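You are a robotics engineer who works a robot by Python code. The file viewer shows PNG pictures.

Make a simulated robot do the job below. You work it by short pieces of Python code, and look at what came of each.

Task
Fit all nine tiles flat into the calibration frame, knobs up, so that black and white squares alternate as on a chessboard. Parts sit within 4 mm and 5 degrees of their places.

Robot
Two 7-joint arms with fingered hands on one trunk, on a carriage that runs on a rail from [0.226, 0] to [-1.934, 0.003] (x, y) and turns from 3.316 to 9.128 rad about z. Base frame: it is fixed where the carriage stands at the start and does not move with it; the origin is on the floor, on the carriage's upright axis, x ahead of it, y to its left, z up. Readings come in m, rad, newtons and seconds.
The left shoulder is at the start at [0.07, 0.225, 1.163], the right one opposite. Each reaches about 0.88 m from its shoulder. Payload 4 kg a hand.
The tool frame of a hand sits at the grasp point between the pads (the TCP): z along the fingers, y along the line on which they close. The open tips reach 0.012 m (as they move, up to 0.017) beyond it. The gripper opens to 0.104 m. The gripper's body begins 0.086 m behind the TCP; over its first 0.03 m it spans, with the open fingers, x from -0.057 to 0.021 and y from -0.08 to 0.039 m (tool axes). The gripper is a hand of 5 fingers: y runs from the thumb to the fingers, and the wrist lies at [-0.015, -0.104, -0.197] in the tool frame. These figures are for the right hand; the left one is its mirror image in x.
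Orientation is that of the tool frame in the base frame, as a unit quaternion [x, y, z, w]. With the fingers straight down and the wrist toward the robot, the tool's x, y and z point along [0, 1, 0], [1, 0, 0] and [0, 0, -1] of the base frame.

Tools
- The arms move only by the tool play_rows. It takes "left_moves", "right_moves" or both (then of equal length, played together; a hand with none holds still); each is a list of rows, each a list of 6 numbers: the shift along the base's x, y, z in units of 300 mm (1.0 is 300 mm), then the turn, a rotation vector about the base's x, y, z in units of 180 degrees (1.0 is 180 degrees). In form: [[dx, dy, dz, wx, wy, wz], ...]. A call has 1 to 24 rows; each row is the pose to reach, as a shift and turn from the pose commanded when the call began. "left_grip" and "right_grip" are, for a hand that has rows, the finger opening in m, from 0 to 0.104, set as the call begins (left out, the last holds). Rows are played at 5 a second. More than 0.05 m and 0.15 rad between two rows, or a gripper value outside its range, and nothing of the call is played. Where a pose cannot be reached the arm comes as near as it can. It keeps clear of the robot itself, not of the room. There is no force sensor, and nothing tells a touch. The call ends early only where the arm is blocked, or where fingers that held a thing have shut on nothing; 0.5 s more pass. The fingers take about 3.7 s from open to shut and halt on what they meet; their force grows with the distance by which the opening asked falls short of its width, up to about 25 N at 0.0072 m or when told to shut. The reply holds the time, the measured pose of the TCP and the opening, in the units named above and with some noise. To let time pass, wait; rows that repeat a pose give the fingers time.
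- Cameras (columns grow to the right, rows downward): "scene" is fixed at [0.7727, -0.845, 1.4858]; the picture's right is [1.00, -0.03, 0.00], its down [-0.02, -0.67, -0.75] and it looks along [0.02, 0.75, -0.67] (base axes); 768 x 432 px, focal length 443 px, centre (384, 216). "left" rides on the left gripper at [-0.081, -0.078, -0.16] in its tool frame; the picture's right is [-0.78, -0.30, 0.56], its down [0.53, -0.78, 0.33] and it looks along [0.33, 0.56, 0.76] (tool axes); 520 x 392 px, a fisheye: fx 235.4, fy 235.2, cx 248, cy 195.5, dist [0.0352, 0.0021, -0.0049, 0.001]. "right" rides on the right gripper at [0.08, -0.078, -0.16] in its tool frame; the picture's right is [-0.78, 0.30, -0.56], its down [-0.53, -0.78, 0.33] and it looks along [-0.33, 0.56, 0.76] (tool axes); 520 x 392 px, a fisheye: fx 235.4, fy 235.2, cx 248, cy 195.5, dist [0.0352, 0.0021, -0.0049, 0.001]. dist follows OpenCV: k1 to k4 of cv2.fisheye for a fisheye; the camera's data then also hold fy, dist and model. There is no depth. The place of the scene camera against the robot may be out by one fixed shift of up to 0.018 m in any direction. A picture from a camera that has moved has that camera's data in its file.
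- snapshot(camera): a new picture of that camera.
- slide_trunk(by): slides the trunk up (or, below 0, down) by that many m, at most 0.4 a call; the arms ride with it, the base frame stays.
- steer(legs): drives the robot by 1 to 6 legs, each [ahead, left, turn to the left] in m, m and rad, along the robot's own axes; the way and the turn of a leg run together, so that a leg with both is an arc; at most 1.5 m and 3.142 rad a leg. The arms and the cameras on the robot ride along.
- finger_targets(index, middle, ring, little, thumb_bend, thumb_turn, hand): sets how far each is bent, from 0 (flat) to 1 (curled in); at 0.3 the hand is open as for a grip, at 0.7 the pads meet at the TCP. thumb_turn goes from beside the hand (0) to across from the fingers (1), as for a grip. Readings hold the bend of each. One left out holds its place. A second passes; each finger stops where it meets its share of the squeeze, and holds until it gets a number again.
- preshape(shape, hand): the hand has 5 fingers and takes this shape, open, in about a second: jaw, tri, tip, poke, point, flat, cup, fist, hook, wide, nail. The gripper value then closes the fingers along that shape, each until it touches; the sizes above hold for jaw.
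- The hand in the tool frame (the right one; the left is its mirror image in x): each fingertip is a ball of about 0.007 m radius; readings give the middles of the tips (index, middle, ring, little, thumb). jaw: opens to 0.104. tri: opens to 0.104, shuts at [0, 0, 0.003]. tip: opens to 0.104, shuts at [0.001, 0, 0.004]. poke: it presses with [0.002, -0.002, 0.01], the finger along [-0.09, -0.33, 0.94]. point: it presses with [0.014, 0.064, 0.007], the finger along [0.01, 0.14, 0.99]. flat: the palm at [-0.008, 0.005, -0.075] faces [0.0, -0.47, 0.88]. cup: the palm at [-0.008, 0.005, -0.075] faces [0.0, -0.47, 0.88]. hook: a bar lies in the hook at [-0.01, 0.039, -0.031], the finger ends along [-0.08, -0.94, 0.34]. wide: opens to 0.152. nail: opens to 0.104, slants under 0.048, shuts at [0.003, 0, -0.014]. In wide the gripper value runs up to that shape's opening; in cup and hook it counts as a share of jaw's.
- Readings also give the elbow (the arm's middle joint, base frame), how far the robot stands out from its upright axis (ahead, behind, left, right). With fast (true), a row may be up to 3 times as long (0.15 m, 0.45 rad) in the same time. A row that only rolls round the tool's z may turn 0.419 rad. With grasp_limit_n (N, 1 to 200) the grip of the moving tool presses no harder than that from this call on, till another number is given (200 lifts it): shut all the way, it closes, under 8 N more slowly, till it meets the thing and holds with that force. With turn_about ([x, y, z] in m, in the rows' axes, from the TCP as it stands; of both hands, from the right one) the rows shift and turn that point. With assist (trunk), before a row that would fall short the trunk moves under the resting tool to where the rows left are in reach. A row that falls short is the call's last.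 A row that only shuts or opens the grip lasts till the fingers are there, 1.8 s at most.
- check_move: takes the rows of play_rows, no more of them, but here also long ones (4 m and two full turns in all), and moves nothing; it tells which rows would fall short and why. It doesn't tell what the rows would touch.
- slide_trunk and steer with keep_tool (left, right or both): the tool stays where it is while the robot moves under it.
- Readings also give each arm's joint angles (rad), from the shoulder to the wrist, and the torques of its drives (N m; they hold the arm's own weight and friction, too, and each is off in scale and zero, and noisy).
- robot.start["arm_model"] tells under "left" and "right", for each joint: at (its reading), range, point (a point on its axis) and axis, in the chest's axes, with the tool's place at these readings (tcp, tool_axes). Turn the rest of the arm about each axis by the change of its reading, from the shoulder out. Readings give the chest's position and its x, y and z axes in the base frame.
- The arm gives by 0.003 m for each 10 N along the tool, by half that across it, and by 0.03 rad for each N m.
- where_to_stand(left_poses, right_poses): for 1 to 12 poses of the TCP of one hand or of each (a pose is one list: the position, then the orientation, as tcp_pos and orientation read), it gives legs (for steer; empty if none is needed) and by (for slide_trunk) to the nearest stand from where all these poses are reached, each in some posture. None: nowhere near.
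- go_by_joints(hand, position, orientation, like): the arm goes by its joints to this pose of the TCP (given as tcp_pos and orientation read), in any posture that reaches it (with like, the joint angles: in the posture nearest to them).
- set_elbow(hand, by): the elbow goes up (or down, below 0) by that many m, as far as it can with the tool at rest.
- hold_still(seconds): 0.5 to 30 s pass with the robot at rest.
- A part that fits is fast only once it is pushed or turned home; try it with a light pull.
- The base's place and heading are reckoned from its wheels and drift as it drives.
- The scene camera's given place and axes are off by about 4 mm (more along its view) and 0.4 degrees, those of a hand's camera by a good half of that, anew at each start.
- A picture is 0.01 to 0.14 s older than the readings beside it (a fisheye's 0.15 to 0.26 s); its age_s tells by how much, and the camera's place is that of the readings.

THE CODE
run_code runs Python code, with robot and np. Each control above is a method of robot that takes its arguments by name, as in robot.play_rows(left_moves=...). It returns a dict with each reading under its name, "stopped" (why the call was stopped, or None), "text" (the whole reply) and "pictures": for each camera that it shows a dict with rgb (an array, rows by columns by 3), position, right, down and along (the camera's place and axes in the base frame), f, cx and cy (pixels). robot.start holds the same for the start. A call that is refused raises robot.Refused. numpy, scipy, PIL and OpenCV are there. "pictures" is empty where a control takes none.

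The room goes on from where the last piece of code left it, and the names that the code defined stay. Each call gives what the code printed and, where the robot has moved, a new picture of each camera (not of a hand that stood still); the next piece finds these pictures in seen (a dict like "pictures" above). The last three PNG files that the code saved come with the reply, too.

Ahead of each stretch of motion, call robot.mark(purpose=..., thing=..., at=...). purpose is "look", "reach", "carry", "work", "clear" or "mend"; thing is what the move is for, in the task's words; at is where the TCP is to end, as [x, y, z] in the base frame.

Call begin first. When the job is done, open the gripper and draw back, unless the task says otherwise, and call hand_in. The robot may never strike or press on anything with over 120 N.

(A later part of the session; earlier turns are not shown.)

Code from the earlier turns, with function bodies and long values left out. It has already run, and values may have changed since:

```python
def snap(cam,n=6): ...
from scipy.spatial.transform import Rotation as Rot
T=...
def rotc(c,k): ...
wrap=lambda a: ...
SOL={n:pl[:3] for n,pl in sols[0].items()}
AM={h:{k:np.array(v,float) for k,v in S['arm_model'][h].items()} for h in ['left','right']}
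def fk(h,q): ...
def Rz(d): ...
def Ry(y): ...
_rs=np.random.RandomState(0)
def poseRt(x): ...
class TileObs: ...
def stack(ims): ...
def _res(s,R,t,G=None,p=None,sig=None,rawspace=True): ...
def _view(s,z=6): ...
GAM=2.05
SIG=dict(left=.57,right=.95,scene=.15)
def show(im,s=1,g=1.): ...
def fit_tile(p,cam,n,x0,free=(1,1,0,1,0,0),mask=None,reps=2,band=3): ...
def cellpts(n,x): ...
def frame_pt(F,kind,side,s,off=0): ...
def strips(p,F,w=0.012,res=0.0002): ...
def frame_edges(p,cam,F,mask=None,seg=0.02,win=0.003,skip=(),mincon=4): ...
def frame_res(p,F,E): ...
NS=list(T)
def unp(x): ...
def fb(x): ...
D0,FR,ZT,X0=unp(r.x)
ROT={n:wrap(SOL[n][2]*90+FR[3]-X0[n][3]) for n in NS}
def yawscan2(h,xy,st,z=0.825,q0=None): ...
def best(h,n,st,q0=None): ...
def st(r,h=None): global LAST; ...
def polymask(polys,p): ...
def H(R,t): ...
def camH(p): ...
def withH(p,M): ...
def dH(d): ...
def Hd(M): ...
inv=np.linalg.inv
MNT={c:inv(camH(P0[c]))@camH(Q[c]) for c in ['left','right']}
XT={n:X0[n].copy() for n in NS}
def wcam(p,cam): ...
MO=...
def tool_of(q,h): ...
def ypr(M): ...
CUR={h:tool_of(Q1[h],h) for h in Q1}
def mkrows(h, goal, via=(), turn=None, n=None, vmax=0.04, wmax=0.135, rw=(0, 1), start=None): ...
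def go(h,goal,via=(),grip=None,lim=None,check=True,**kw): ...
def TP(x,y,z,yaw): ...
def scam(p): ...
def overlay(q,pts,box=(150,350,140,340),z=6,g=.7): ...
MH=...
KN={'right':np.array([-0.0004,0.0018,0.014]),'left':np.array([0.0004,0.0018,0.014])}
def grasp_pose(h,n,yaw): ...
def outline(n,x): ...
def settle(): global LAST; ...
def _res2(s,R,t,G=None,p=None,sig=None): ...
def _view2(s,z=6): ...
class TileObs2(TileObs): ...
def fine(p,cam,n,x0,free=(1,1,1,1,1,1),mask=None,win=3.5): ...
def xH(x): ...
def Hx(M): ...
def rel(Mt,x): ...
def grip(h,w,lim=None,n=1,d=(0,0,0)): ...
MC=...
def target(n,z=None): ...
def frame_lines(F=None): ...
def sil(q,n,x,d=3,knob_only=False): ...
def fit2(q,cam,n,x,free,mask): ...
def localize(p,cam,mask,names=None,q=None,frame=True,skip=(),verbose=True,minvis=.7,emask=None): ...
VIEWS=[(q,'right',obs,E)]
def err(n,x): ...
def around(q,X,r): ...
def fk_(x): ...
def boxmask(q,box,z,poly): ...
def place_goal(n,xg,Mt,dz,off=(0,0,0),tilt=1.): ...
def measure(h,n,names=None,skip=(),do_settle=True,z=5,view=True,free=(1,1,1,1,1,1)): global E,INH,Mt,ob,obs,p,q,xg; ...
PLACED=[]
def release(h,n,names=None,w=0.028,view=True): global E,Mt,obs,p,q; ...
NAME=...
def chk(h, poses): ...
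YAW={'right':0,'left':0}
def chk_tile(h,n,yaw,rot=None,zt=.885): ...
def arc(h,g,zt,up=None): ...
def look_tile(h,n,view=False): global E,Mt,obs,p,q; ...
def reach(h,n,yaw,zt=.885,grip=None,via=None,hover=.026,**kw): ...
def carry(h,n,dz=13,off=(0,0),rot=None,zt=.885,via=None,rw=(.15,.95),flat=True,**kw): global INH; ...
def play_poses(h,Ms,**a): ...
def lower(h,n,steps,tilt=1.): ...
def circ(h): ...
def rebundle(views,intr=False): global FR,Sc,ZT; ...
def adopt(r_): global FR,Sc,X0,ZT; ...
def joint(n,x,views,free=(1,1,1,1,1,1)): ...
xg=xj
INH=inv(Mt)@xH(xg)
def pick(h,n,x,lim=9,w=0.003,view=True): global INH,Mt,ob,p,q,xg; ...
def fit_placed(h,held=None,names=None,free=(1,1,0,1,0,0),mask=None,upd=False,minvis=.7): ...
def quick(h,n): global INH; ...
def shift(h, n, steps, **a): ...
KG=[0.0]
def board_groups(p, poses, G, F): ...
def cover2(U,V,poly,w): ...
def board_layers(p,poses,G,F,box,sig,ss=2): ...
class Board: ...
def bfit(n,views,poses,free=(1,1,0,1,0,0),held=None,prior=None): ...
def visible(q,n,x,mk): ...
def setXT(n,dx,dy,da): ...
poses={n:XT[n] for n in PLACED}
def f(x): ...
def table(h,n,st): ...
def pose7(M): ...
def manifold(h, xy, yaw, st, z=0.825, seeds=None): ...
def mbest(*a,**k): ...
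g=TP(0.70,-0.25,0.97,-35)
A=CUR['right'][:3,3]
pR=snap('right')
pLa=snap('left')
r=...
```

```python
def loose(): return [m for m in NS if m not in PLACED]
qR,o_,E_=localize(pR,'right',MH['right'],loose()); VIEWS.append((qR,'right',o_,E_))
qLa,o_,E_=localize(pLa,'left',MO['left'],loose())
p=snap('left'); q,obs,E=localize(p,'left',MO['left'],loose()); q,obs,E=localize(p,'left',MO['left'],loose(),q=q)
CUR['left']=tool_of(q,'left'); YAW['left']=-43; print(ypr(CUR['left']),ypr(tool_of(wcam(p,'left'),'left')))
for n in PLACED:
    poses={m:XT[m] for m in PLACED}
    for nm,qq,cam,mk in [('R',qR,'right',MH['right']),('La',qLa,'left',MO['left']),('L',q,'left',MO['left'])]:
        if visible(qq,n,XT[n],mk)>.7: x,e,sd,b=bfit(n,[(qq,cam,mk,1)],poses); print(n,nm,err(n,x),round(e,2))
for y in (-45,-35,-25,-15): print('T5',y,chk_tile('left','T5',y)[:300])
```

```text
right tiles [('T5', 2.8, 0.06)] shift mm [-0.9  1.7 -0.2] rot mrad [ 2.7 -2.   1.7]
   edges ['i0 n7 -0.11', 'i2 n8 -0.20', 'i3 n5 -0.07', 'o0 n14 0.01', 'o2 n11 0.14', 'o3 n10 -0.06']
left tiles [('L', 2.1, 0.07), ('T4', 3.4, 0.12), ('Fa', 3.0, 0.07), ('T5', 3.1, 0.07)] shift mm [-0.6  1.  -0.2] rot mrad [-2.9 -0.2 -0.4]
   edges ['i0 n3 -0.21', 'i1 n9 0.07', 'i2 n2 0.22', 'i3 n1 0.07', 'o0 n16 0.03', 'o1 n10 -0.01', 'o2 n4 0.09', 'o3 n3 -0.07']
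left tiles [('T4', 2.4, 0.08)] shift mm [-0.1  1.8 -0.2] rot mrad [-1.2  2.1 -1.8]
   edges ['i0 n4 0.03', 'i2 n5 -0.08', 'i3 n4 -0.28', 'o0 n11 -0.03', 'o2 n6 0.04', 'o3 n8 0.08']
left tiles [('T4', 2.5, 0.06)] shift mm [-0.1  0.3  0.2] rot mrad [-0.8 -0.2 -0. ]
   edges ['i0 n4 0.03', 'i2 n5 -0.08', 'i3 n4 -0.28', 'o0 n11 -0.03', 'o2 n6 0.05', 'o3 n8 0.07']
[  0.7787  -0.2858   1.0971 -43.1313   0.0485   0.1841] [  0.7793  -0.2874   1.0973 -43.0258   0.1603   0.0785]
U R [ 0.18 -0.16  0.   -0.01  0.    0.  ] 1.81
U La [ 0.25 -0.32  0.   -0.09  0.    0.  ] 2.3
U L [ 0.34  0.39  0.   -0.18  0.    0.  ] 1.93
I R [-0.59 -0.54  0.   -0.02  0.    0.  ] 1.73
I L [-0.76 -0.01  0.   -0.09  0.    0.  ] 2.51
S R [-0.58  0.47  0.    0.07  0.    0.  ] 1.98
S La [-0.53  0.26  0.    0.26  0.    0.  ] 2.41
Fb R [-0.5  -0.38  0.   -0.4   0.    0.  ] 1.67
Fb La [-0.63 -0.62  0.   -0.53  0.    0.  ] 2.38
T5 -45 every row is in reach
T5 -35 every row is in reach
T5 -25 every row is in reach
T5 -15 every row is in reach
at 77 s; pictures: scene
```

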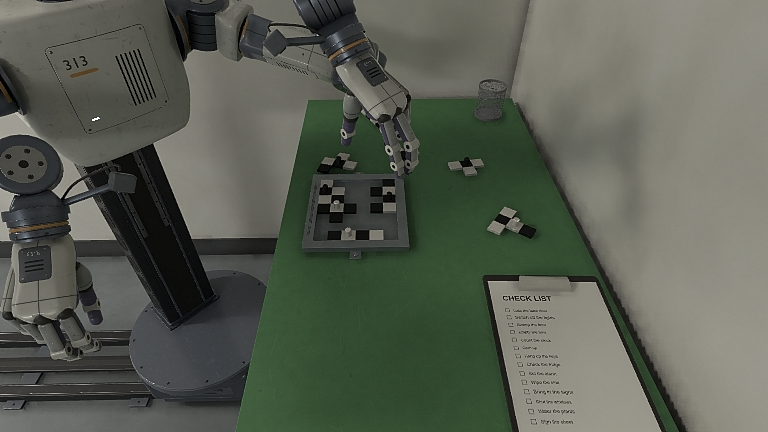

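```python
setXT('I',-.65,-.5,-.05); setXT('Fb',-.48,-.53,-.4)
g=grasp_pose('left','T5',-25); robot.mark(purpose='reach',thing=NAME['T5'],at=g[:3,3].round(3).tolist()); g[2,3]+=.028; B=g[:3,3]
via=[B+[-.05,-.02,.2],B+[0,0,.06]]
c=robot.check_move(left_moves=mkrows('left',g,via,n=15)); print(c['text'],B)
tp=np.array(c['left fingertips at the last pose, as now bent (base frame)']); assert np.linalg.norm((tp[0]+tp[1])/4+tp[4]/2-B)<.01
go('left',g,via=via,grip=0.028,n=15); YAW['left']=-25
settle(); p=snap('left'); q=wcam(p,'left'); Mt=tool_of(q,'left')
MH['left']=polymask([],p)&np.pad(MH['right'][:,496::-1],((0,0),(0,23)),constant_values=True)
show(overlay(q,[(Mt[:3,:3]@t+Mt[:3,3],r_) for t,r_ in zip(np.array(LAST['left_fingertips'])[[0,1,4]],(.0065,.0065,.008))],box=(200,300,180,290),z=10))
show(p['rgb']*(0.5+0.5*MH['left'][...,None]),2.5,.8)
```

```text
every row is in reach
left fingertips at the last pose, as now bent (base frame): [[1.133, -0.177, 0.848], [1.142, -0.161, 0.847], [1.088, -0.119, 0.901], [1.092, -0.107, 0.906], [1.031, -0.12, 0.849]] [ 1.0864 -0.1429  0.8518]
15 rows t 80.4 stopped None base [0.2231, -0.0011, -0.753] chest [0.2221, -0.0009, 1.1623]
  left [1.0847, -0.1438, 0.8505] [0.843, 0.538, 0.0, 0.001] w 0.0276 q [1.007, 0.696, -0.665, 0.873, 0.731, -1.031, 0.312] elbow [0.7418, 0.1089, 1.0337]
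  tips [[-0.0091, 0.0209, 0.0042], [0.0088, 0.0213, 0.0035], [0.0252, -0.0075, -0.0552], [0.0358, -0.0078, -0.0624], [-0.001, -0.0223, 0.0037]] bend [0.59, 0.6, 0.95, 0.96, 0.6, 1.0] tq [26.15, 6.61, 7.09, 1.68, -0.25, 0.3, 0.04]
at 81 s; pictures: scene, left, v41.png, v42.png
```

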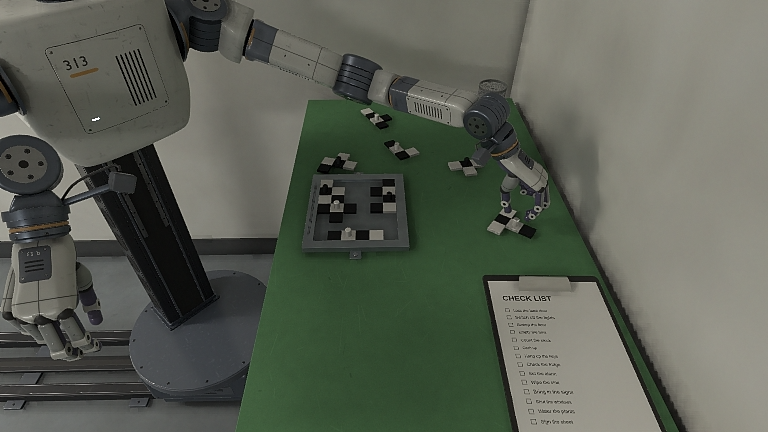

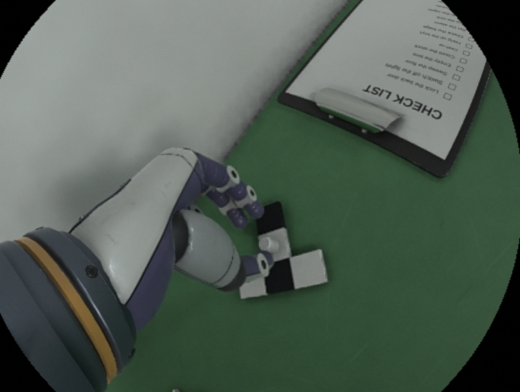

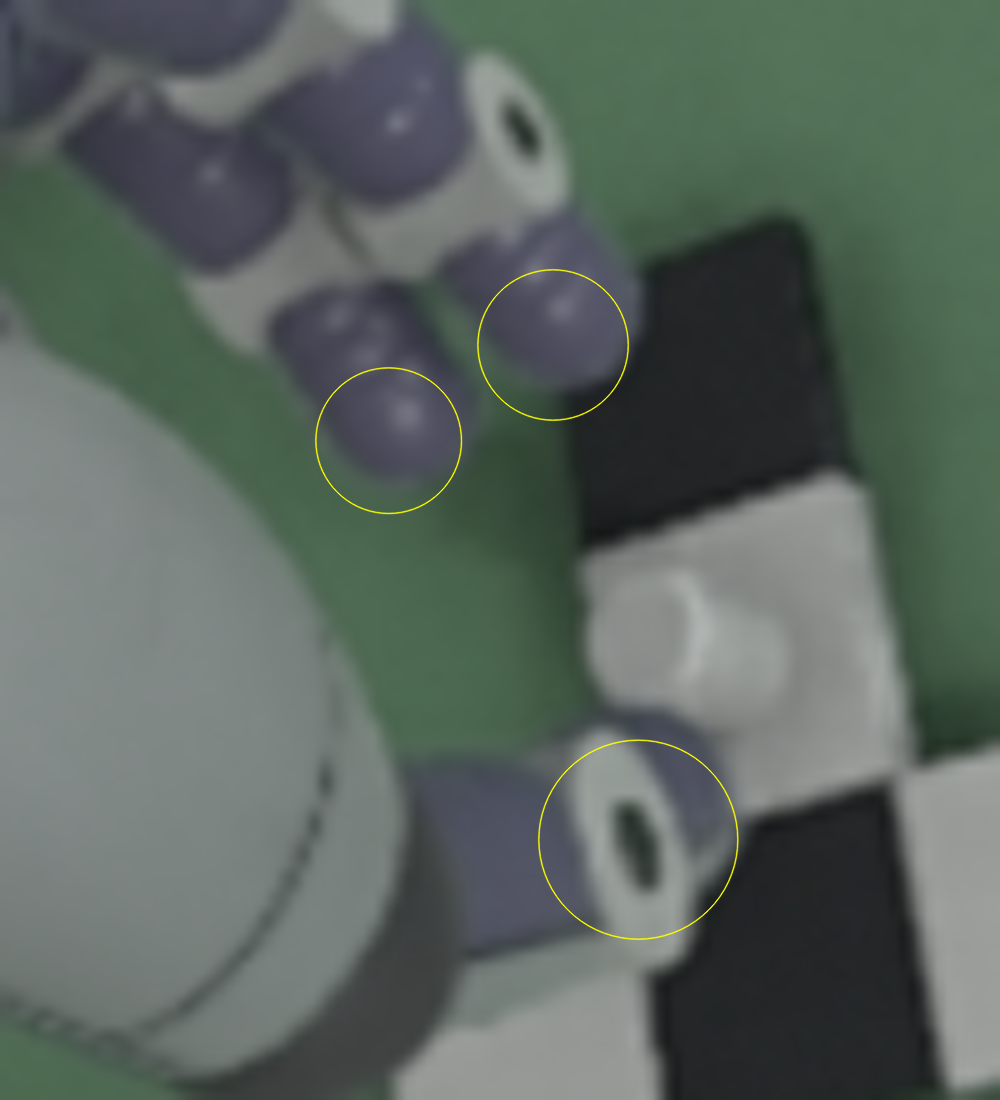

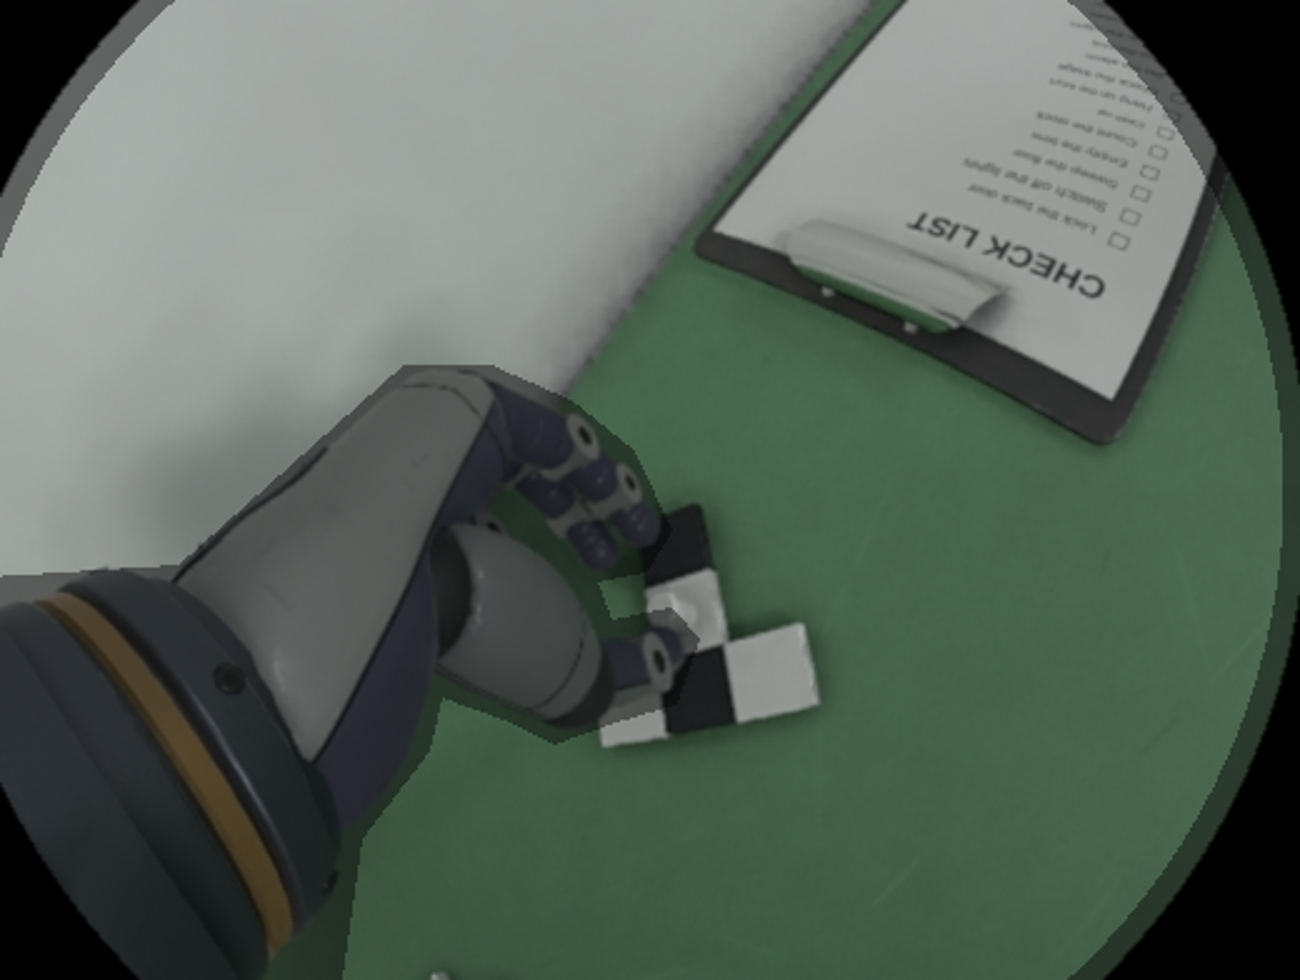

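```python
MNT['left']=MNT['left']@H(np.eye(3),[-0.0011,0.0025,0])
MC['left']=polymask([],p)&np.roll(np.pad(MC['right'][:,496::-1],((0,0),(0,23)),constant_values=True),(-1,1),(0,1))
KN['left']=np.array([0.0,0.0016,0.014])
h='left'; q=wcam(p,h); q,obs,E=localize(p,h,MH[h],loose(),minvis=.6,frame=False); Mt=tool_of(q,h); CUR[h]=Mt.copy(); print(ypr(Mt))
x,e,sd,ob=fit2(q,h,'T5',XT['T5'],(1,1,0,1,0,0),MH[h]); print(x-XT['T5'],e)
pick('left','T5',x,lim=10,w=0.0)
```

```text
left tiles [('T5', 3.8, 0.02)] shift mm [ 0.1 -1.3  1. ] rot mrad [-0.6 -0.3 -2.5]
   edges []
[  1.0857  -0.1469   0.8524 -25.0391   0.0142  -0.1191]
[-0.      0.      0.      0.0414  0.      0.    ] 3.810707184348006
4 rows t 82.1 stopped None base [0.2231, -0.0011, -0.753] chest [0.222, -0.0007, 1.1623]
  left [1.0858, -0.1411, 0.8228] [0.843, 0.538, 0.0, 0.001] w 0.0276 q [0.976, 0.681, -0.661, 0.826, 0.731, -0.97, 0.293] elbow [0.7371, 0.1023, 1.0232]
  tips [[-0.0091, 0.0209, 0.0042], [0.0088, 0.0213, 0.0035], [0.0252, -0.0075, -0.0552], [0.0358, -0.0078, -0.0624], [-0.001, -0.0223, 0.0037]] bend [0.59, 0.6, 0.95, 0.96, 0.6, 1.0] tq [25.93, 6.36, 6.17, 1.33, -0.25, 0.41, 0.03]
t 84.1 stopped None base [0.2231, -0.0011, -0.753] chest [0.2221, -0.0008, 1.1623]
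  left [1.0859, -0.141, 0.8225] [0.843, 0.538, 0.0, 0.001] w 0.0057 q [0.976, 0.681, -0.661, 0.826, 0.731, -0.969, 0.293] elbow [0.7365, 0.1044, 1.0197]
  tips [[-0.0088, 0.0068, 0.0037], [0.0084, 0.0073, 0.0037], [0.0249, -0.0069, -0.0607], [0.0363, -0.0079, -0.0663], [0.0, -0.0123, 0.0025]] bend [0.69, 0.7, 0.98, 0.99, 0.66, 1.0] tq [26.53, 6.55, 6.36, 1.38, -0.21, 0.4, 0.02]
tips circle (array([ 0.03, -0.71]), np.float64(11.59))
tips circle (array([ 0.03, -0.71]), np.float64(11.59)) [[-0.0088, 0.0068, 0.0037], [0.0084, 0.0073, 0.0037], [0.0249, -0.0079, -0.0632], [0.0366, -0.0084, -0.069], [0.0, -0.0123, 0.0025]] 0.0048
left tiles [] shift mm [0. 0. 0.] rot mrad [0. 0. 0.]
   edges []
tool [  1.0873  -0.1428   0.8232 -24.9941   0.0358   0.0118] planned knob [  1.04  -0.11 -13.34 -12.55  -0.03  -0.03]
gripped [  1.32   0.53 -14.29 -13.9    0.86  -0.87] 3.41 [0.0636 0.1759 0.1793]
at 85 s; pictures: scene, left, v43.png
```

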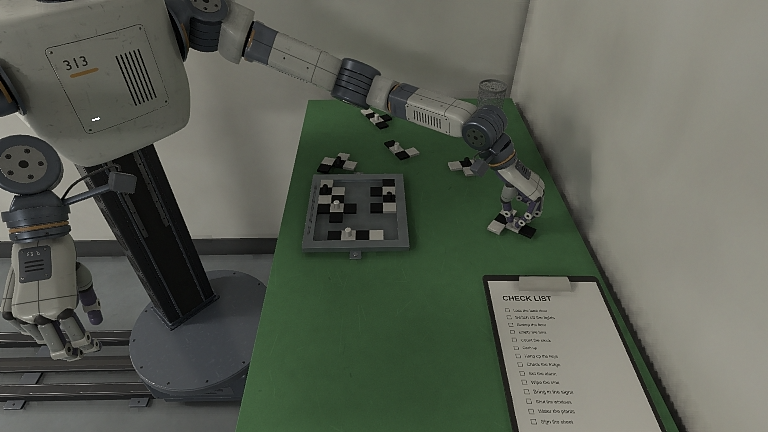

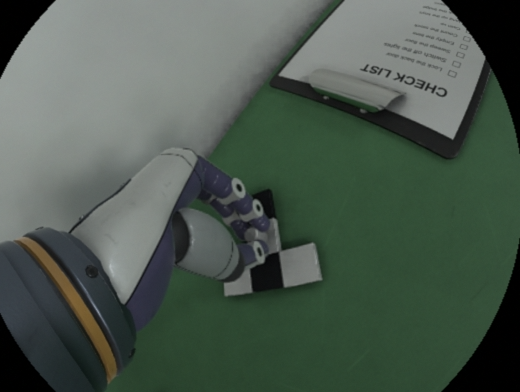

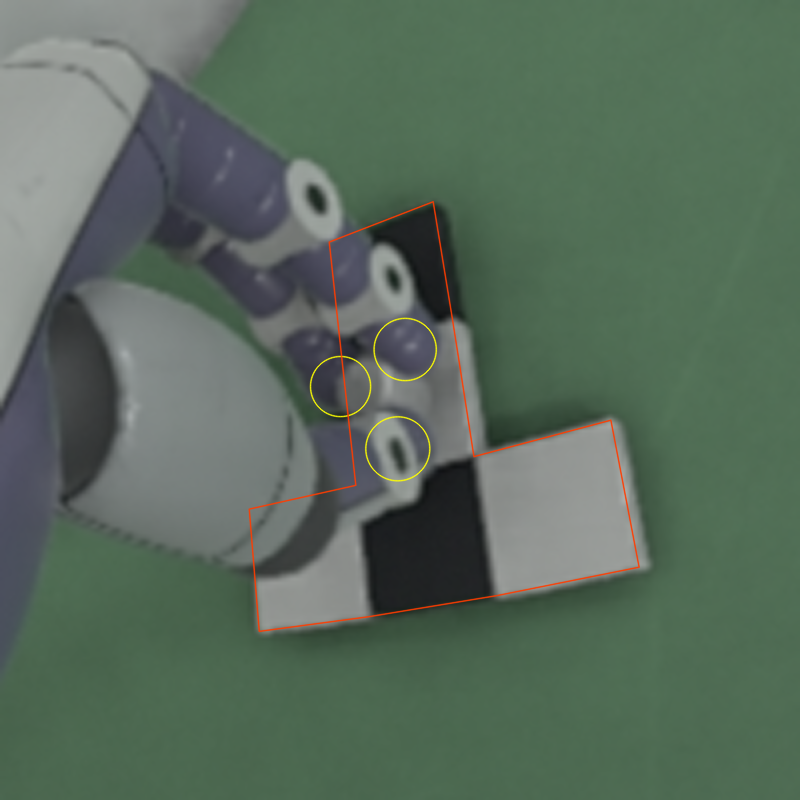

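```python
def clearance(h,n,rows):
    A=CUR[h]; rows=np.array([[0]*6]+rows); mn=9
    g_=np.linspace(-.015,.015,5); P=np.array([[i*.03+a,j*.03+b,-.007,1] for i,j in T[n]['c'] for a in g_ for b in g_])
    for s in np.linspace(0,len(rows)-1,200):
        r_=np.array([np.interp(s,np.arange(len(rows)),rows[:,j]) for j in range(6)]); M=H(Rot.from_rotvec(r_[3:]*np.pi).as_matrix()@A[:3,:3],A[:3,3]+r_[:3]*.3)@INH; X=(P@M.T)[:,:3]
        for m in NS:
            if m!=n: mn=min(mn,np.hypot(np.maximum(np.linalg.norm(X[:,:2]-XT[m][:2],axis=1)-.006,0),np.maximum(X[:,2]-XT[m][2]-.016,0)).min())
    return mn
def carry(h,n,dz=13,off=(0,0),rot=None,zt=.895,via=None,rw=(.15,.88),flat=True,**kw):
    global INH
    if flat: INH=inv(Mt)@xH(xg*[1,1,1,1,0,0])
    t=target(n,FR[2]+dz*1e-3); t[:2]+=np.array(off)*1e-3; g=xH(t)@inv(INH)
    r0=wrap(t[3]-xg[3]); rot=r0 if rot is None else r0+360*round((rot-r0)/360); via=arc(h,g,zt) if via is None else via
    cl=clearance(h,n,mkrows(h,g,via,turn=rot,rw=rw,**kw)); print('least distance to a knob',round(cl*1e3,1)); assert cl>.0065
    robot.mark(purpose='carry',thing=NAME[n],at=(g[:3,3]-[0,0,dz*1e-3]).round(3).tolist())
    go(h,g,via=via,turn=rot,rw=rw,**kw); YAW[h]+=rot
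def measure(h,n,do_settle=True,view=True,nb=True):
    global p,q,Mt,xg,INH,E,obs,bd
    if do_settle: settle()
    p=snap(h); q=wcam(p,h); Mt=tool_of(q,h); x=Hx(Mt@INH)
    mk=MC[h]&~sil(q,n,x,5); em=mk.copy()
    for m in PLACED: em&=~sil(q,m,XT[m],5)
    q,obs,E=localize(p,h,mk,[m for m in loose() if m!=n],verbose=False)
    q,obs,E=localize(p,h,mk,[m for m in loose() if m!=n],q=q,emask=em); Mt=tool_of(q,h); print('tool',ypr(Mt),circ(h),(np.array(LAST[h+'_fingertips'])[[0,1,4]]*1e3).ravel())
    x,e,sd,_=fine(q,h,n,Hx(Mt@INH),mask=MC[h],win=2.5); print('  alone  ',rel(Mt,x),round(e,2),err(n,x))
    poses={m:XT[m] for m in PLACED}; poses[n]=x
    if nb:
        for m in PLACED:
            if m!=n and visible(q,m,XT[m],mk)>.55:
                xm,e,sd,_=bfit(m,[(q,h,mk,1)],poses,held=n); print('  placed',m,err(m,xm)[[0,1,3]],'was',err(m,XT[m])[[0,1,3]],round(e,2)); poses[m]=xm
    xg,e,sd,bd=bfit(n,[(q,h,MC[h],1)],poses,(1,1,1,1,1,1),held=n); print('  in hand',rel(Mt,xg),round(e,2),'ERR',err(n,xg))
    INH=inv(Mt)@xH(xg); CUR[h]=Mt.copy(); measure.poses=poses
    if view: show(overlay(q,frame_lines()+[(outline(n,xg),None)],box=around(q,xg[:3],100),z=5))
carry('left','T5',13,(-.3,-.3))
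measure('left','T5'); VIEWS.append((q,'left',obs,E))
pS=scam(snap('scene')); show(overlay(pS,frame_lines()+[(outline('T5',xg),None)],box=around(pS,xg[:3],45),z=10))
```

```text
least distance to a knob 9.2
14 rows t 87.9 stopped None base [0.2231, -0.0011, -0.753] chest [0.2222, -0.0009, 1.1626]
  left [0.6893, -0.1405, 0.8425] [0.617, 0.787, 0.002, 0.0] w 0.0043 q [1.199, 0.784, -1.593, 2.204, 0.747, -1.983, 2.356] elbow [0.7578, 0.1178, 1.0678]
  tips [[-0.0088, 0.0068, 0.0037], [0.0084, 0.0073, 0.0037], [0.0247, -0.0038, -0.0653], [0.0376, -0.0055, -0.0702], [-0.0001, -0.0116, 0.0029]] bend [0.7, 0.7, 1.0, 1.0, 0.67, 1.0] tq [18.79, 1.23, 8.6, -0.4, -0.48, -0.52, -0.02]
left tiles [('T4', 3.2, 0.12)] shift mm [0.2 0.1 0.3] rot mrad [ 0.5  1.4 -0.4]
   edges ['i0 n4 -0.13', 'i3 n1 -0.33', 'o0 n9 0.02', 'o2 n14 -0.01', 'o3 n7 0.23']
tool [ 0.6907 -0.1425  0.8446 13.8205  0.0348  0.1614] (array([ 0.01, -0.29]), np.float64(11.31)) [ -8.8   6.8   3.7   8.4   7.3   3.7  -0.1 -11.6   2.9]
  alone   [  1.25   0.9  -14.08  -9.27   1.02  -0.14] 4.62 [-0.98  1.62 14.94  4.82  1.06  0.26]
  placed I [-0.61 -0.08 -0.12] was [-0.65 -0.5  -0.05] 3.3
  in hand [  1.11   0.84 -13.97  -9.12   0.21  -0.03] 4.48 ERR [-1.11  1.53 15.06  4.97  0.24  0.18]
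at 88 s; pictures: scene, left, v44.png, v45.png
```

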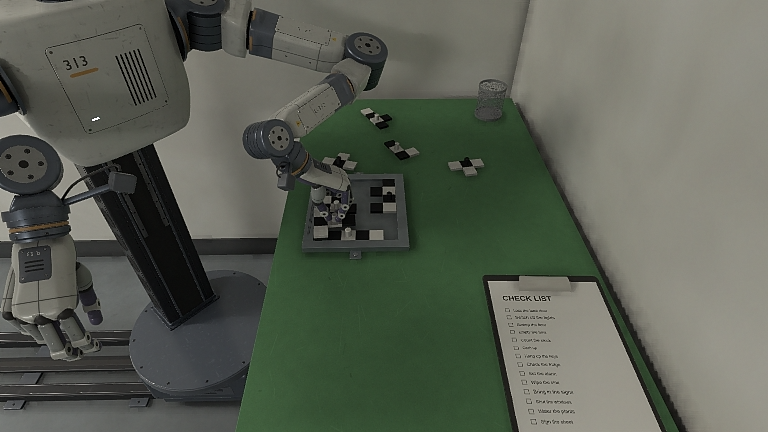

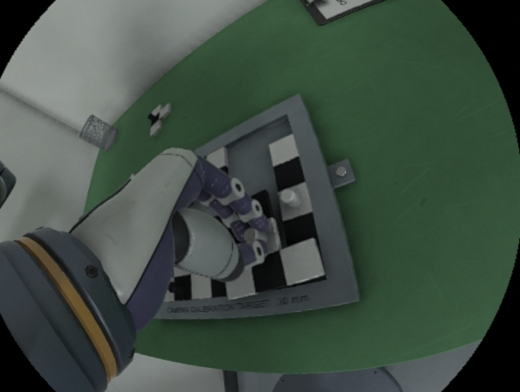

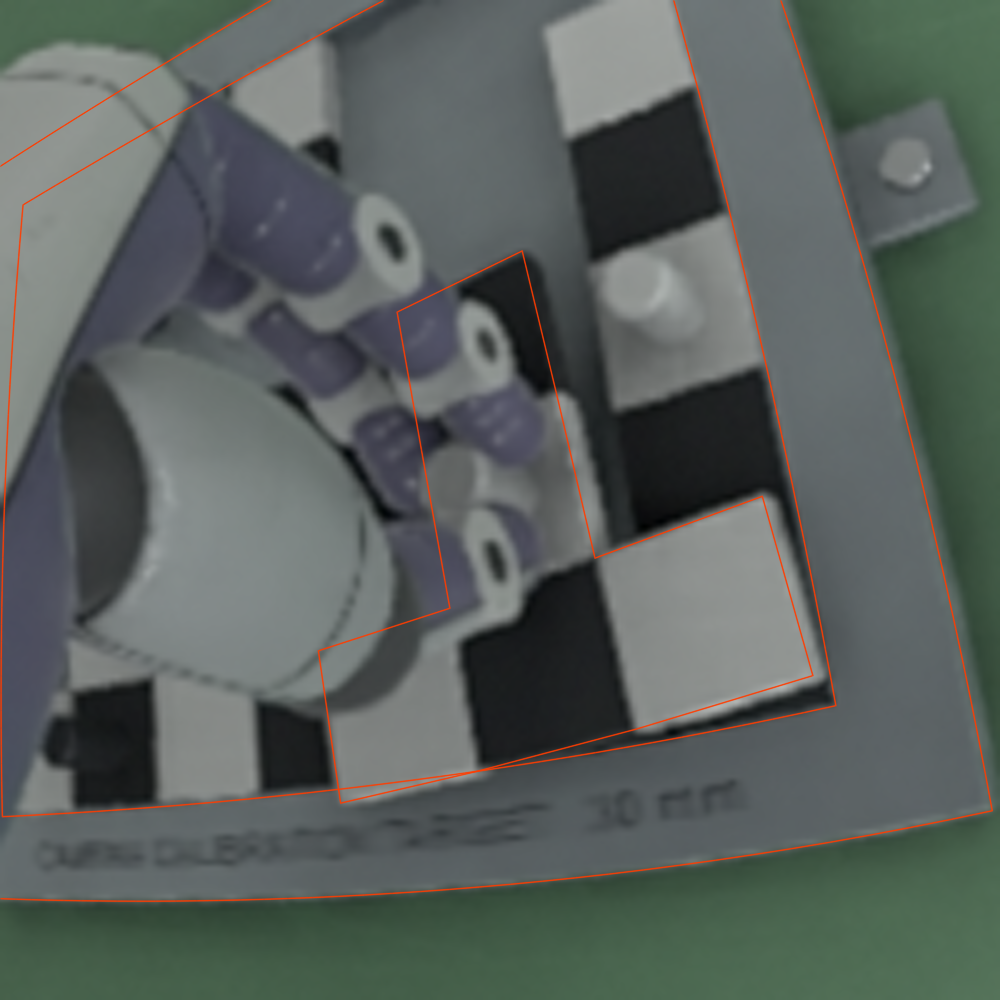

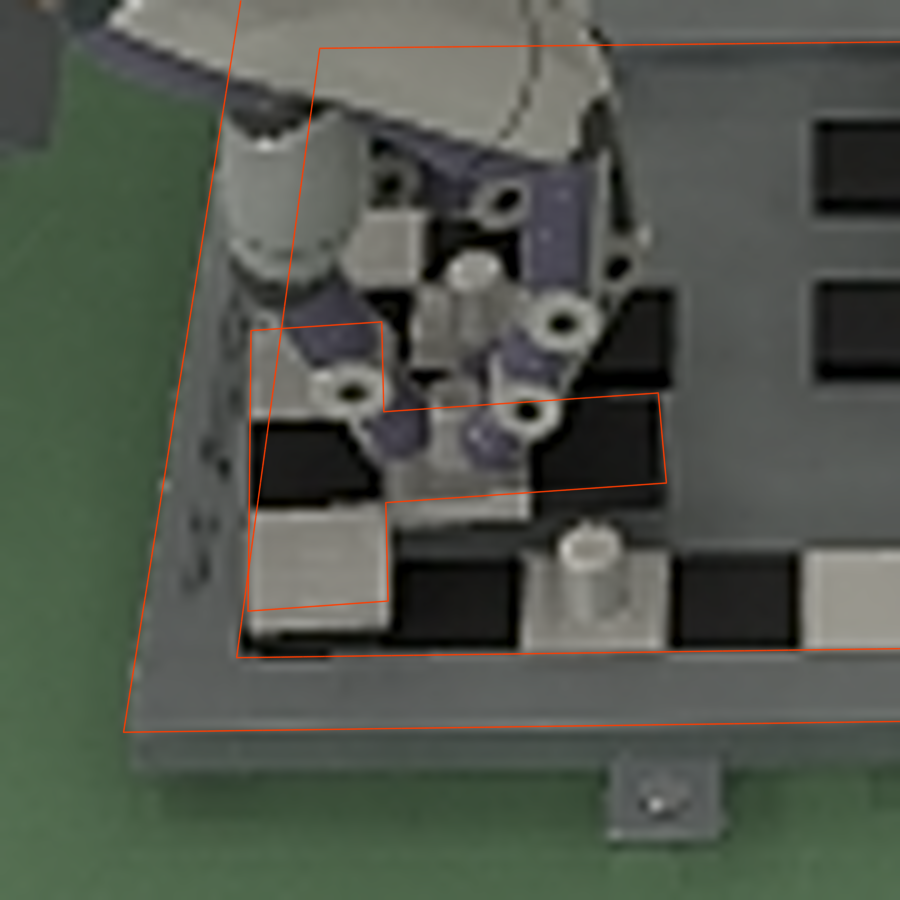

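```python
show(bd.view(4))
poses=dict(measure.poses); poses['T5']=xg; s0,g0=SIG['left'],GAM
for GAM in (1.6,2.05,2.4):
    for sg in (.35,.45,.57):
        SIG['left']=sg; x,e,sd,b=bfit('T5',[(q,'left',MC['left'],1)],poses,(1,1,1,1,1,1),held='T5'); xi,ei,_,_=bfit('I',[(q,'left',MC['left'],1)],poses,(1,1,1,1,0,0),held='T5'); print(GAM,sg,err('T5',x),round(e,2),err('I',xi)[:4],round(ei,2))
SIG['left'],GAM=s0,g0
```

```text
1.6 0.35 [-1.1   1.66 14.85  5.15  0.19  0.53] 6.0 [-0.83 -0.14  0.31  0.01] 5.31
1.6 0.45 [-1.12  1.52 15.05  5.07  0.04  0.6 ] 5.19 [-0.9  -0.23  0.43  0.01] 4.63
1.6 0.57 [-1.13  1.45 15.16  5.03  0.04  0.59] 4.73 [-0.94 -0.32  0.5  -0.02] 4.02
2.05 0.35 [-1.12  1.69 14.84  5.12  0.23  0.37] 5.13 [-0.75 -0.12  0.23 -0.04] 4.18
2.05 0.45 [-1.14  1.53 15.08  5.01  0.15  0.29] 4.62 [-0.81 -0.19  0.31 -0.05] 3.63
2.05 0.57 [-1.11  1.53 15.06  4.97  0.24  0.18] 4.48 [-0.79 -0.28  0.29 -0.03] 3.25
2.4 0.35 [-1.17  1.66 14.96  5.08  0.28  0.17] 4.75 [-0.7  -0.1   0.18 -0.08] 3.68
2.4 0.45 [-1.15  1.59 15.03  5.    0.29  0.06] 4.49 [-0.71 -0.17  0.19 -0.07] 3.29
2.4 0.57 [-1.12  1.65 14.94  4.97  0.38 -0.11] 4.5 [-0.62 -0.24  0.06 -0.02] 3.15
at 88 s; pictures: v46.png
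```

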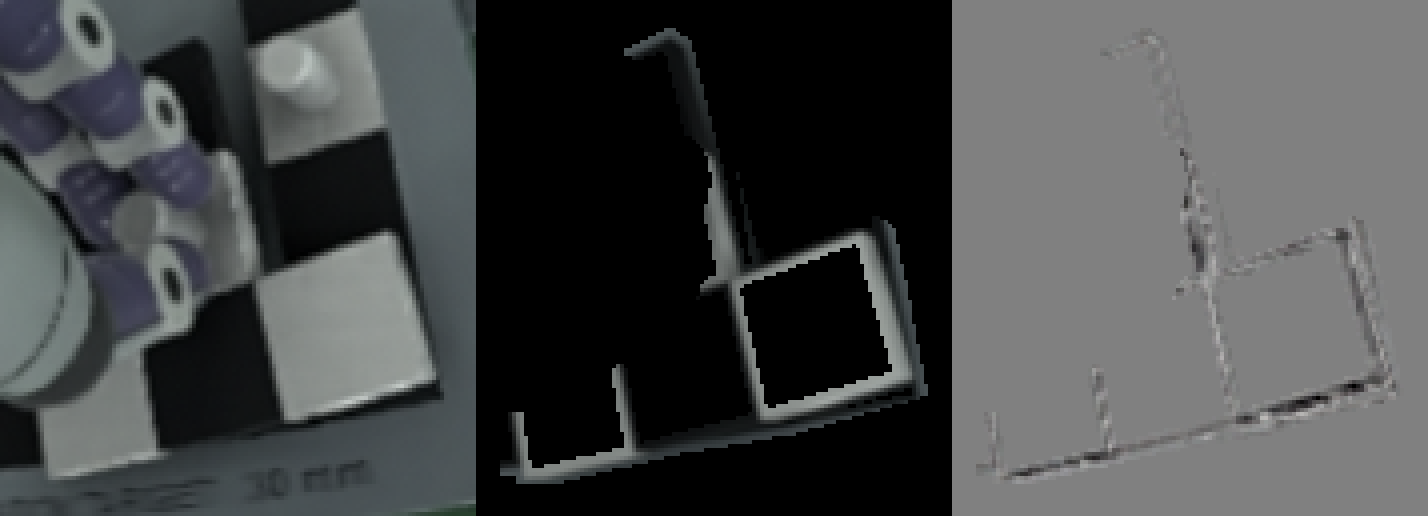

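```python
SIG['left']=.52; GAM=2.2
from scipy.optimize import linprog
OWN={(SOL[n][0]+a,SOL[n][1]+b):n for n in NS for a,b in rotc(T[n]['c'],SOL[n][2])}
WALL=(1.05,0.95)
def gaps(n,others=None):
    # rows: gap = c + A.(dx,dy,dyaw) in mm and degrees
    A=[];c=[];lab=[]; others={m:err(m,XT[m])[[0,1,3]] for m in PLACED if m!=n} if others is None else others
    def J(m,P): r_=(P-np.array(SOL[m][:2]))*30; return np.array([[1,0,-r_[1]*np.pi/180],[0,1,r_[0]*np.pi/180]])
    for cell,o in OWN.items():
        if o!=n: continue
        for d in [(1,0),(0,1),(-1,0),(0,-1)]:
            nb=(cell[0]+d[0],cell[1]+d[1]); m=OWN.get(nb,'K' if nb==(5,6) else 'wall'); d=np.array(d)
            if m==n or (m in NS and m not in others): continue
            for s in (-.5,.5):
                P=np.array(cell)+d*.5+s*np.array([-d[1],d[0]])
                g0=WALL[abs(d[1])] if m=='wall' else .5+KG[0]*1e3 if m=='K' else 1+d@J(m,P)@others[m]
                A.append(-d@J(n,P)); c.append(g0); lab.append(m+{(1,0):'+x',(0,1):'+y',(-1,0):'-x',(0,-1):'-y'}[tuple(d)])
    return np.array(A),np.array(c),lab
def gapinfo(n,v):
    A,c,lab=gaps(n); g_=c+A@v; return {l:round(float(min(g_[i] for i in range(len(lab)) if lab[i]==l)),2) for l in sorted(set(lab),key=lambda s:s[-2:][::-1])}
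def centre(n):
    from scipy.optimize import minimize
    A,c,lab=gaps(n); r_=minimize(lambda v:np.log(np.sum(np.exp(-(c+A@v)*12)))/12+.01*v@v,np.zeros(3)); return r_.x.round(2)
setXT('I',-.65,-.3,-.05)
cc=centre('T5'); print(cc,gapinfo('T5',cc))
play_poses('left',[place_goal('T5',xg,Mt,dz,(cc[0],cc[1],cc[2]+o),0) for dz,o in [(12,2),(9,0)]])
measure('left','T5',view=False); print(gapinfo('T5',err('T5',xg)[[0,1,3]]))
pS=scam(snap('scene')); show(overlay(pS,frame_lines()+[(outline('T5',xg),None)],box=around(pS,xg[:3],30),z=15))
```

```text
[-0.36 -0.27 -0.02] {'Fb+x': 0.56, 'I+x': 0.71, 'wall-x': 0.67, 'Fb+y': 0.64, 'I-y': 1.0, 'wall-y': 0.69}
t 89.3 stopped None base [0.2231, -0.0011, -0.753] chest [0.2221, -0.0009, 1.1624]
  left [0.6897, -0.1435, 0.8367] [0.651, 0.759, 0.001, 0.0] w 0.0043 q [1.26, 0.799, -1.688, 2.217, 0.728, -1.895, 2.314] elbow [0.7568, 0.1195, 1.0826]
  tips [[-0.0088, 0.0068, 0.0037], [0.0084, 0.0073, 0.0037], [0.0247, -0.0038, -0.0653], [0.0376, -0.0055, -0.0702], [-0.0001, -0.0116, 0.0029]] bend [0.7, 0.7, 1.0, 1.0, 0.67, 1.0] tq [18.61, 1.12, 8.15, -0.04, -0.65, -0.53, 0.07]
left tiles [('T4', 2.8, 0.19)] shift mm [0.2 0.  0.2] rot mrad [ 0.6  1.2 -0.3]
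   edges ['i0 n4 -0.08', 'i3 n1 -0.18', 'o0 n8 0.03', 'o2 n16 -0.01', 'o3 n8 0.09']
tool [ 0.6915 -0.1443  0.8387  8.6907  0.0563  0.1481] (array([ 0.01, -0.29]), np.float64(11.31)) [ -8.8   6.8   3.7   8.4   7.3   3.7  -0.1 -11.6   2.9]
  alone   [  1.54   1.18 -14.76  -9.25   0.6   -0.47] 4.32 [ 0.2   0.06  8.35 -0.29  0.72 -0.23]
  placed I [-0.52 -0.1  -0.07] was [-0.65 -0.3  -0.05] 3.2
  in hand [  1.1    0.85 -13.94  -9.1    0.29  -0.26] 3.77 ERR [-0.19 -0.33  9.17 -0.14  0.38 -0.06]
{'Fb+x': 0.36, 'I+x': 0.59, 'wall-x': 0.75, 'Fb+y': 0.73, 'I-y': 0.87, 'wall-y': 0.66}
at 90 s; pictures: scene, left, v47.png
```

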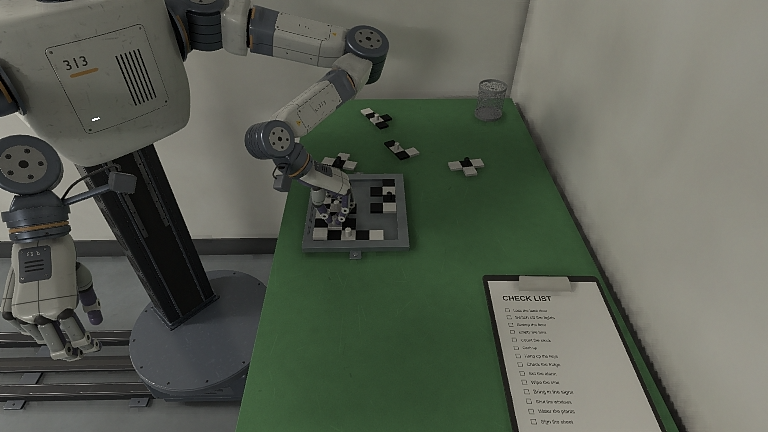

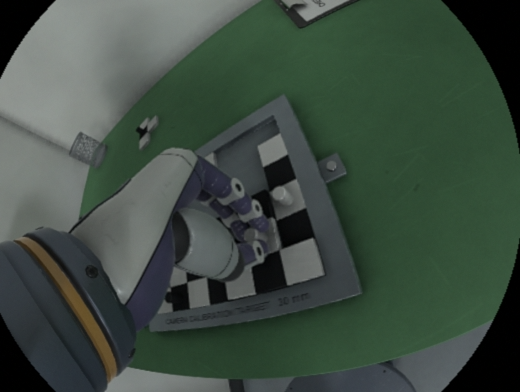

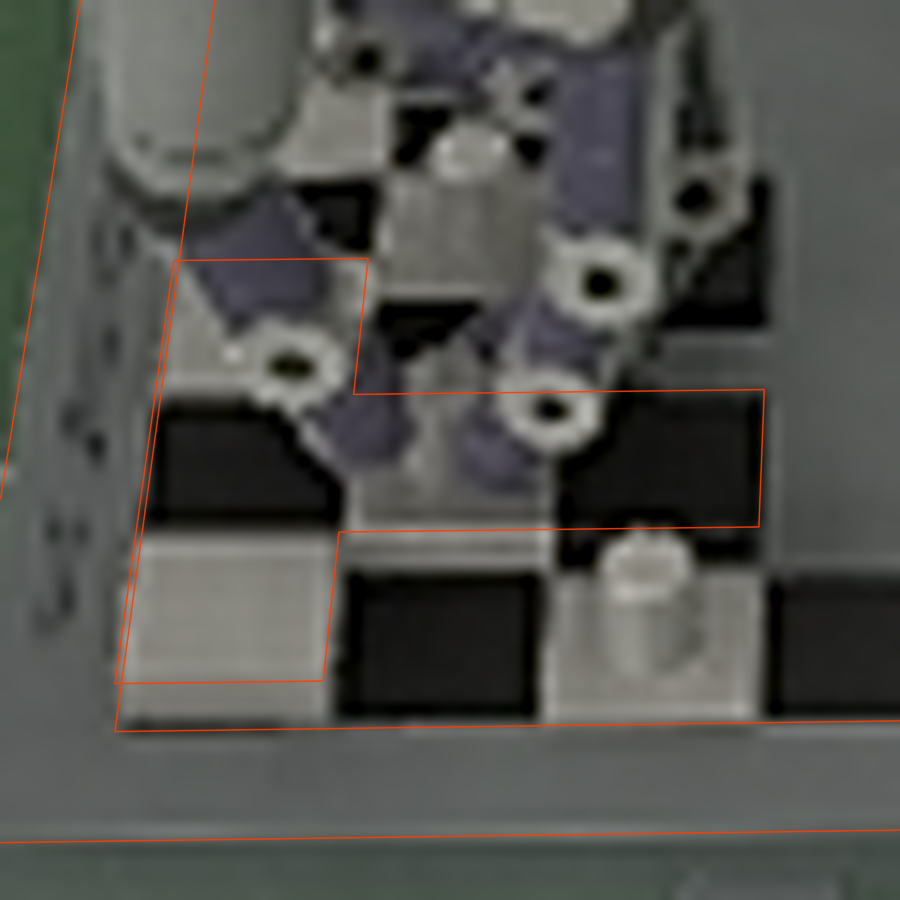

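```python
shift('left','T5',[(7,-.4,-.3),(4,-.4,-.3)])
measure('left','T5'); print(gapinfo('T5',err('T5',xg)[[0,1,3]]))
```

```text
t 90.7 stopped None base [0.2231, -0.0011, -0.753] chest [0.2221, -0.0005, 1.1625]
  left [0.6906, -0.1423, 0.8304] [0.651, 0.759, 0.001, -0.001] w 0.0039 q [1.248, 0.796, -1.693, 2.21, 0.716, -1.888, 2.318] elbow [0.758, 0.1192, 1.0824]
  tips [[-0.0082, 0.0073, 0.004], [0.009, 0.0082, 0.0045], [0.0247, -0.0038, -0.0653], [0.0376, -0.0055, -0.0702], [0.0007, -0.0101, 0.0028]] bend [0.7, 0.69, 1.0, 1.0, 0.67, 1.0] tq [19.06, -0.51, 8.43, -0.04, -0.64, -0.18, 0.05]
left tiles [('T4', 2.9, 0.12)] shift mm [0.1 0.  0.1] rot mrad [ 0.1  0.4 -0.1]
   edges ['i0 n4 -0.05', 'i3 n1 -0.20', 'o0 n8 0.03', 'o2 n15 -0.02', 'o3 n7 0.02']
tool [ 0.6911 -0.1441  0.8331  8.7411  0.1038  0.1279] (array([0.76, 0.91]), np.float64(11.01)) [ -8.2   7.3   4.    9.    8.2   4.5   0.7 -10.1   2.8]
  alone   [  1.24   1.24 -14.45  -8.54  -3.55   1.13] 4.84 [-0.5   0.26  3.05  0.48 -3.57  0.71]
  placed I [-0.69 -0.19 -0.09] was [-0.65 -0.3  -0.05] 3.15
  in hand [  1.54   0.74 -14.68  -9.18  -3.62   1.61] 4.18 ERR [-0.13 -0.19  2.82 -0.17 -3.72  1.17]
{'Fb+x': 0.29, 'I+x': 0.54, 'wall-x': 0.79, 'Fb+y': 0.6, 'I-y': 0.99, 'wall-y': 0.8}
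at 91 s; pictures: scene, left, v48.png
```

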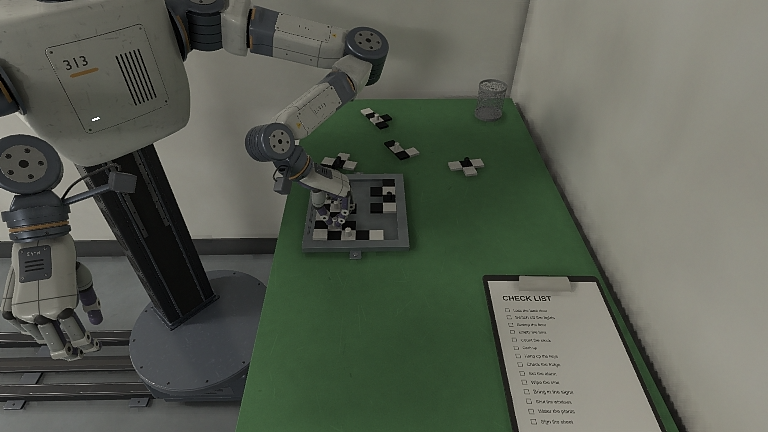

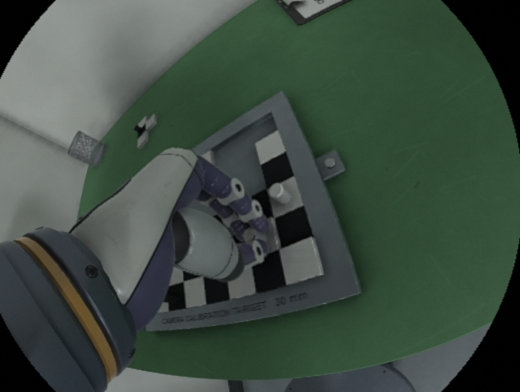

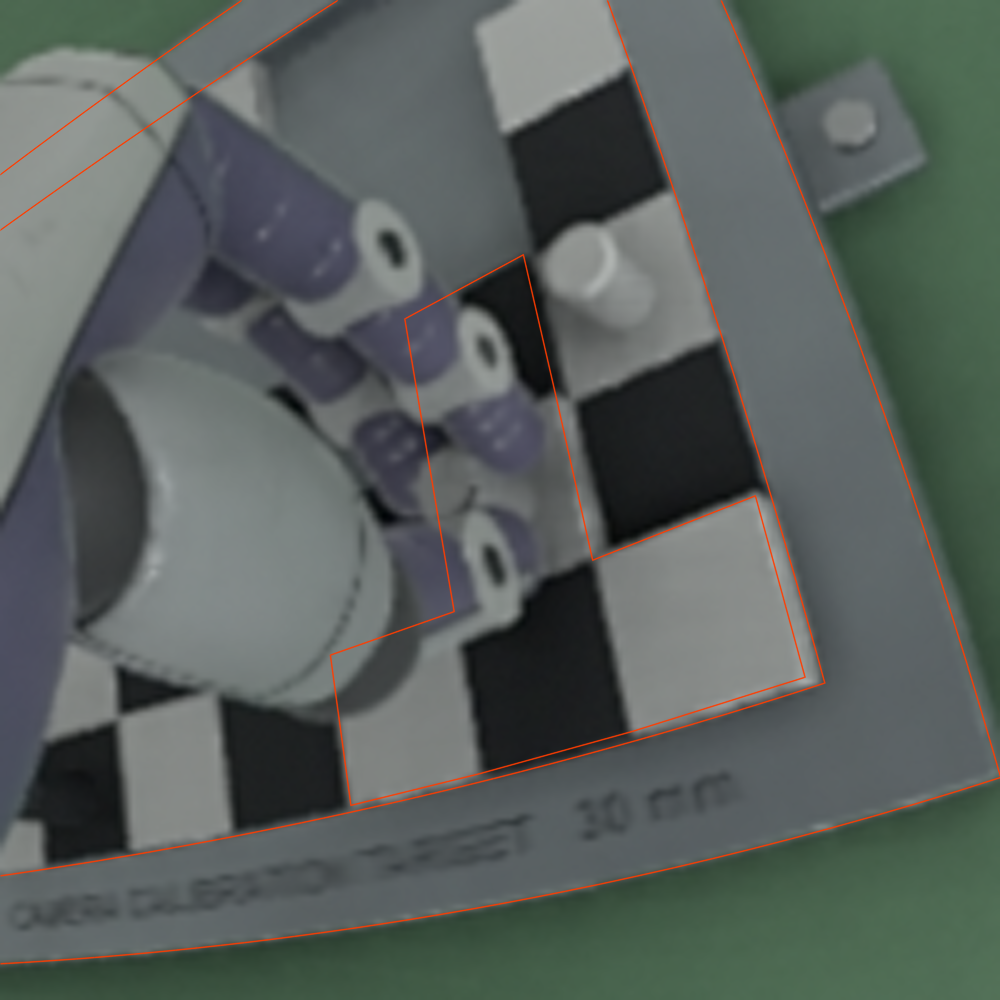

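```python
WALL=(0.55,0.5)
shift('left','T5',[(2.8,0,.7),(2.5,0,.7)])
measure('left','T5'); print(gapinfo('T5',err('T5',xg)[[0,1,3]]))
```

```text
t 91.7 stopped None base [0.2231, -0.0011, -0.753] chest [0.222, -0.0004, 1.1624]
  left [0.6906, -0.1423, 0.8307] [0.651, 0.759, 0.001, -0.001] w 0.0039 q [1.25, 0.798, -1.691, 2.21, 0.716, -1.888, 2.318] elbow [0.758, 0.12, 1.08]
  tips [[-0.0091, 0.0067, 0.0039], [0.009, 0.0082, 0.0045], [0.0247, -0.0038, -0.0653], [0.0376, -0.0055, -0.0702], [0.0007, -0.0101, 0.0028]] bend [0.7, 0.69, 1.0, 1.0, 0.67, 1.0] tq [19.23, 0.24, 8.64, -0.07, -0.63, -0.29, 0.01]
left tiles [('T4', 3.0, 0.09)] shift mm [0.1 0.1 0.2] rot mrad [ 0.1  0.5 -0.3]
   edges ['i0 n4 -0.06', 'i3 n1 -0.30', 'o0 n8 0.00', 'o2 n15 -0.01', 'o3 n8 0.07']
tool [ 0.6911 -0.1439  0.8332  8.6892  0.0215  0.0811] (array([0.48, 1.03]), np.float64(11.13)) [ -9.1   6.7   3.9   9.    8.2   4.5   0.7 -10.1   2.8]
  alone   [  1.15   1.13 -14.36  -8.52  -3.27   1.08] 4.18 [-0.57  0.37  3.23  0.44 -3.37  0.65]
  placed I [-0.68  0.09 -0.22] was [-0.65 -0.3  -0.05] 3.18
  in hand [  1.51   0.5  -14.58  -9.32  -3.35   1.6 ] 3.49 ERR [-0.12 -0.19  3.01 -0.36 -3.53  1.16]
{'Fb+x': 0.23, 'I+x': 0.58, 'wall-x': 0.15, 'Fb+y': 0.65, 'I-y': 0.84, 'wall-y': 0.4}
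at 92 s; pictures: scene, v49.png
```

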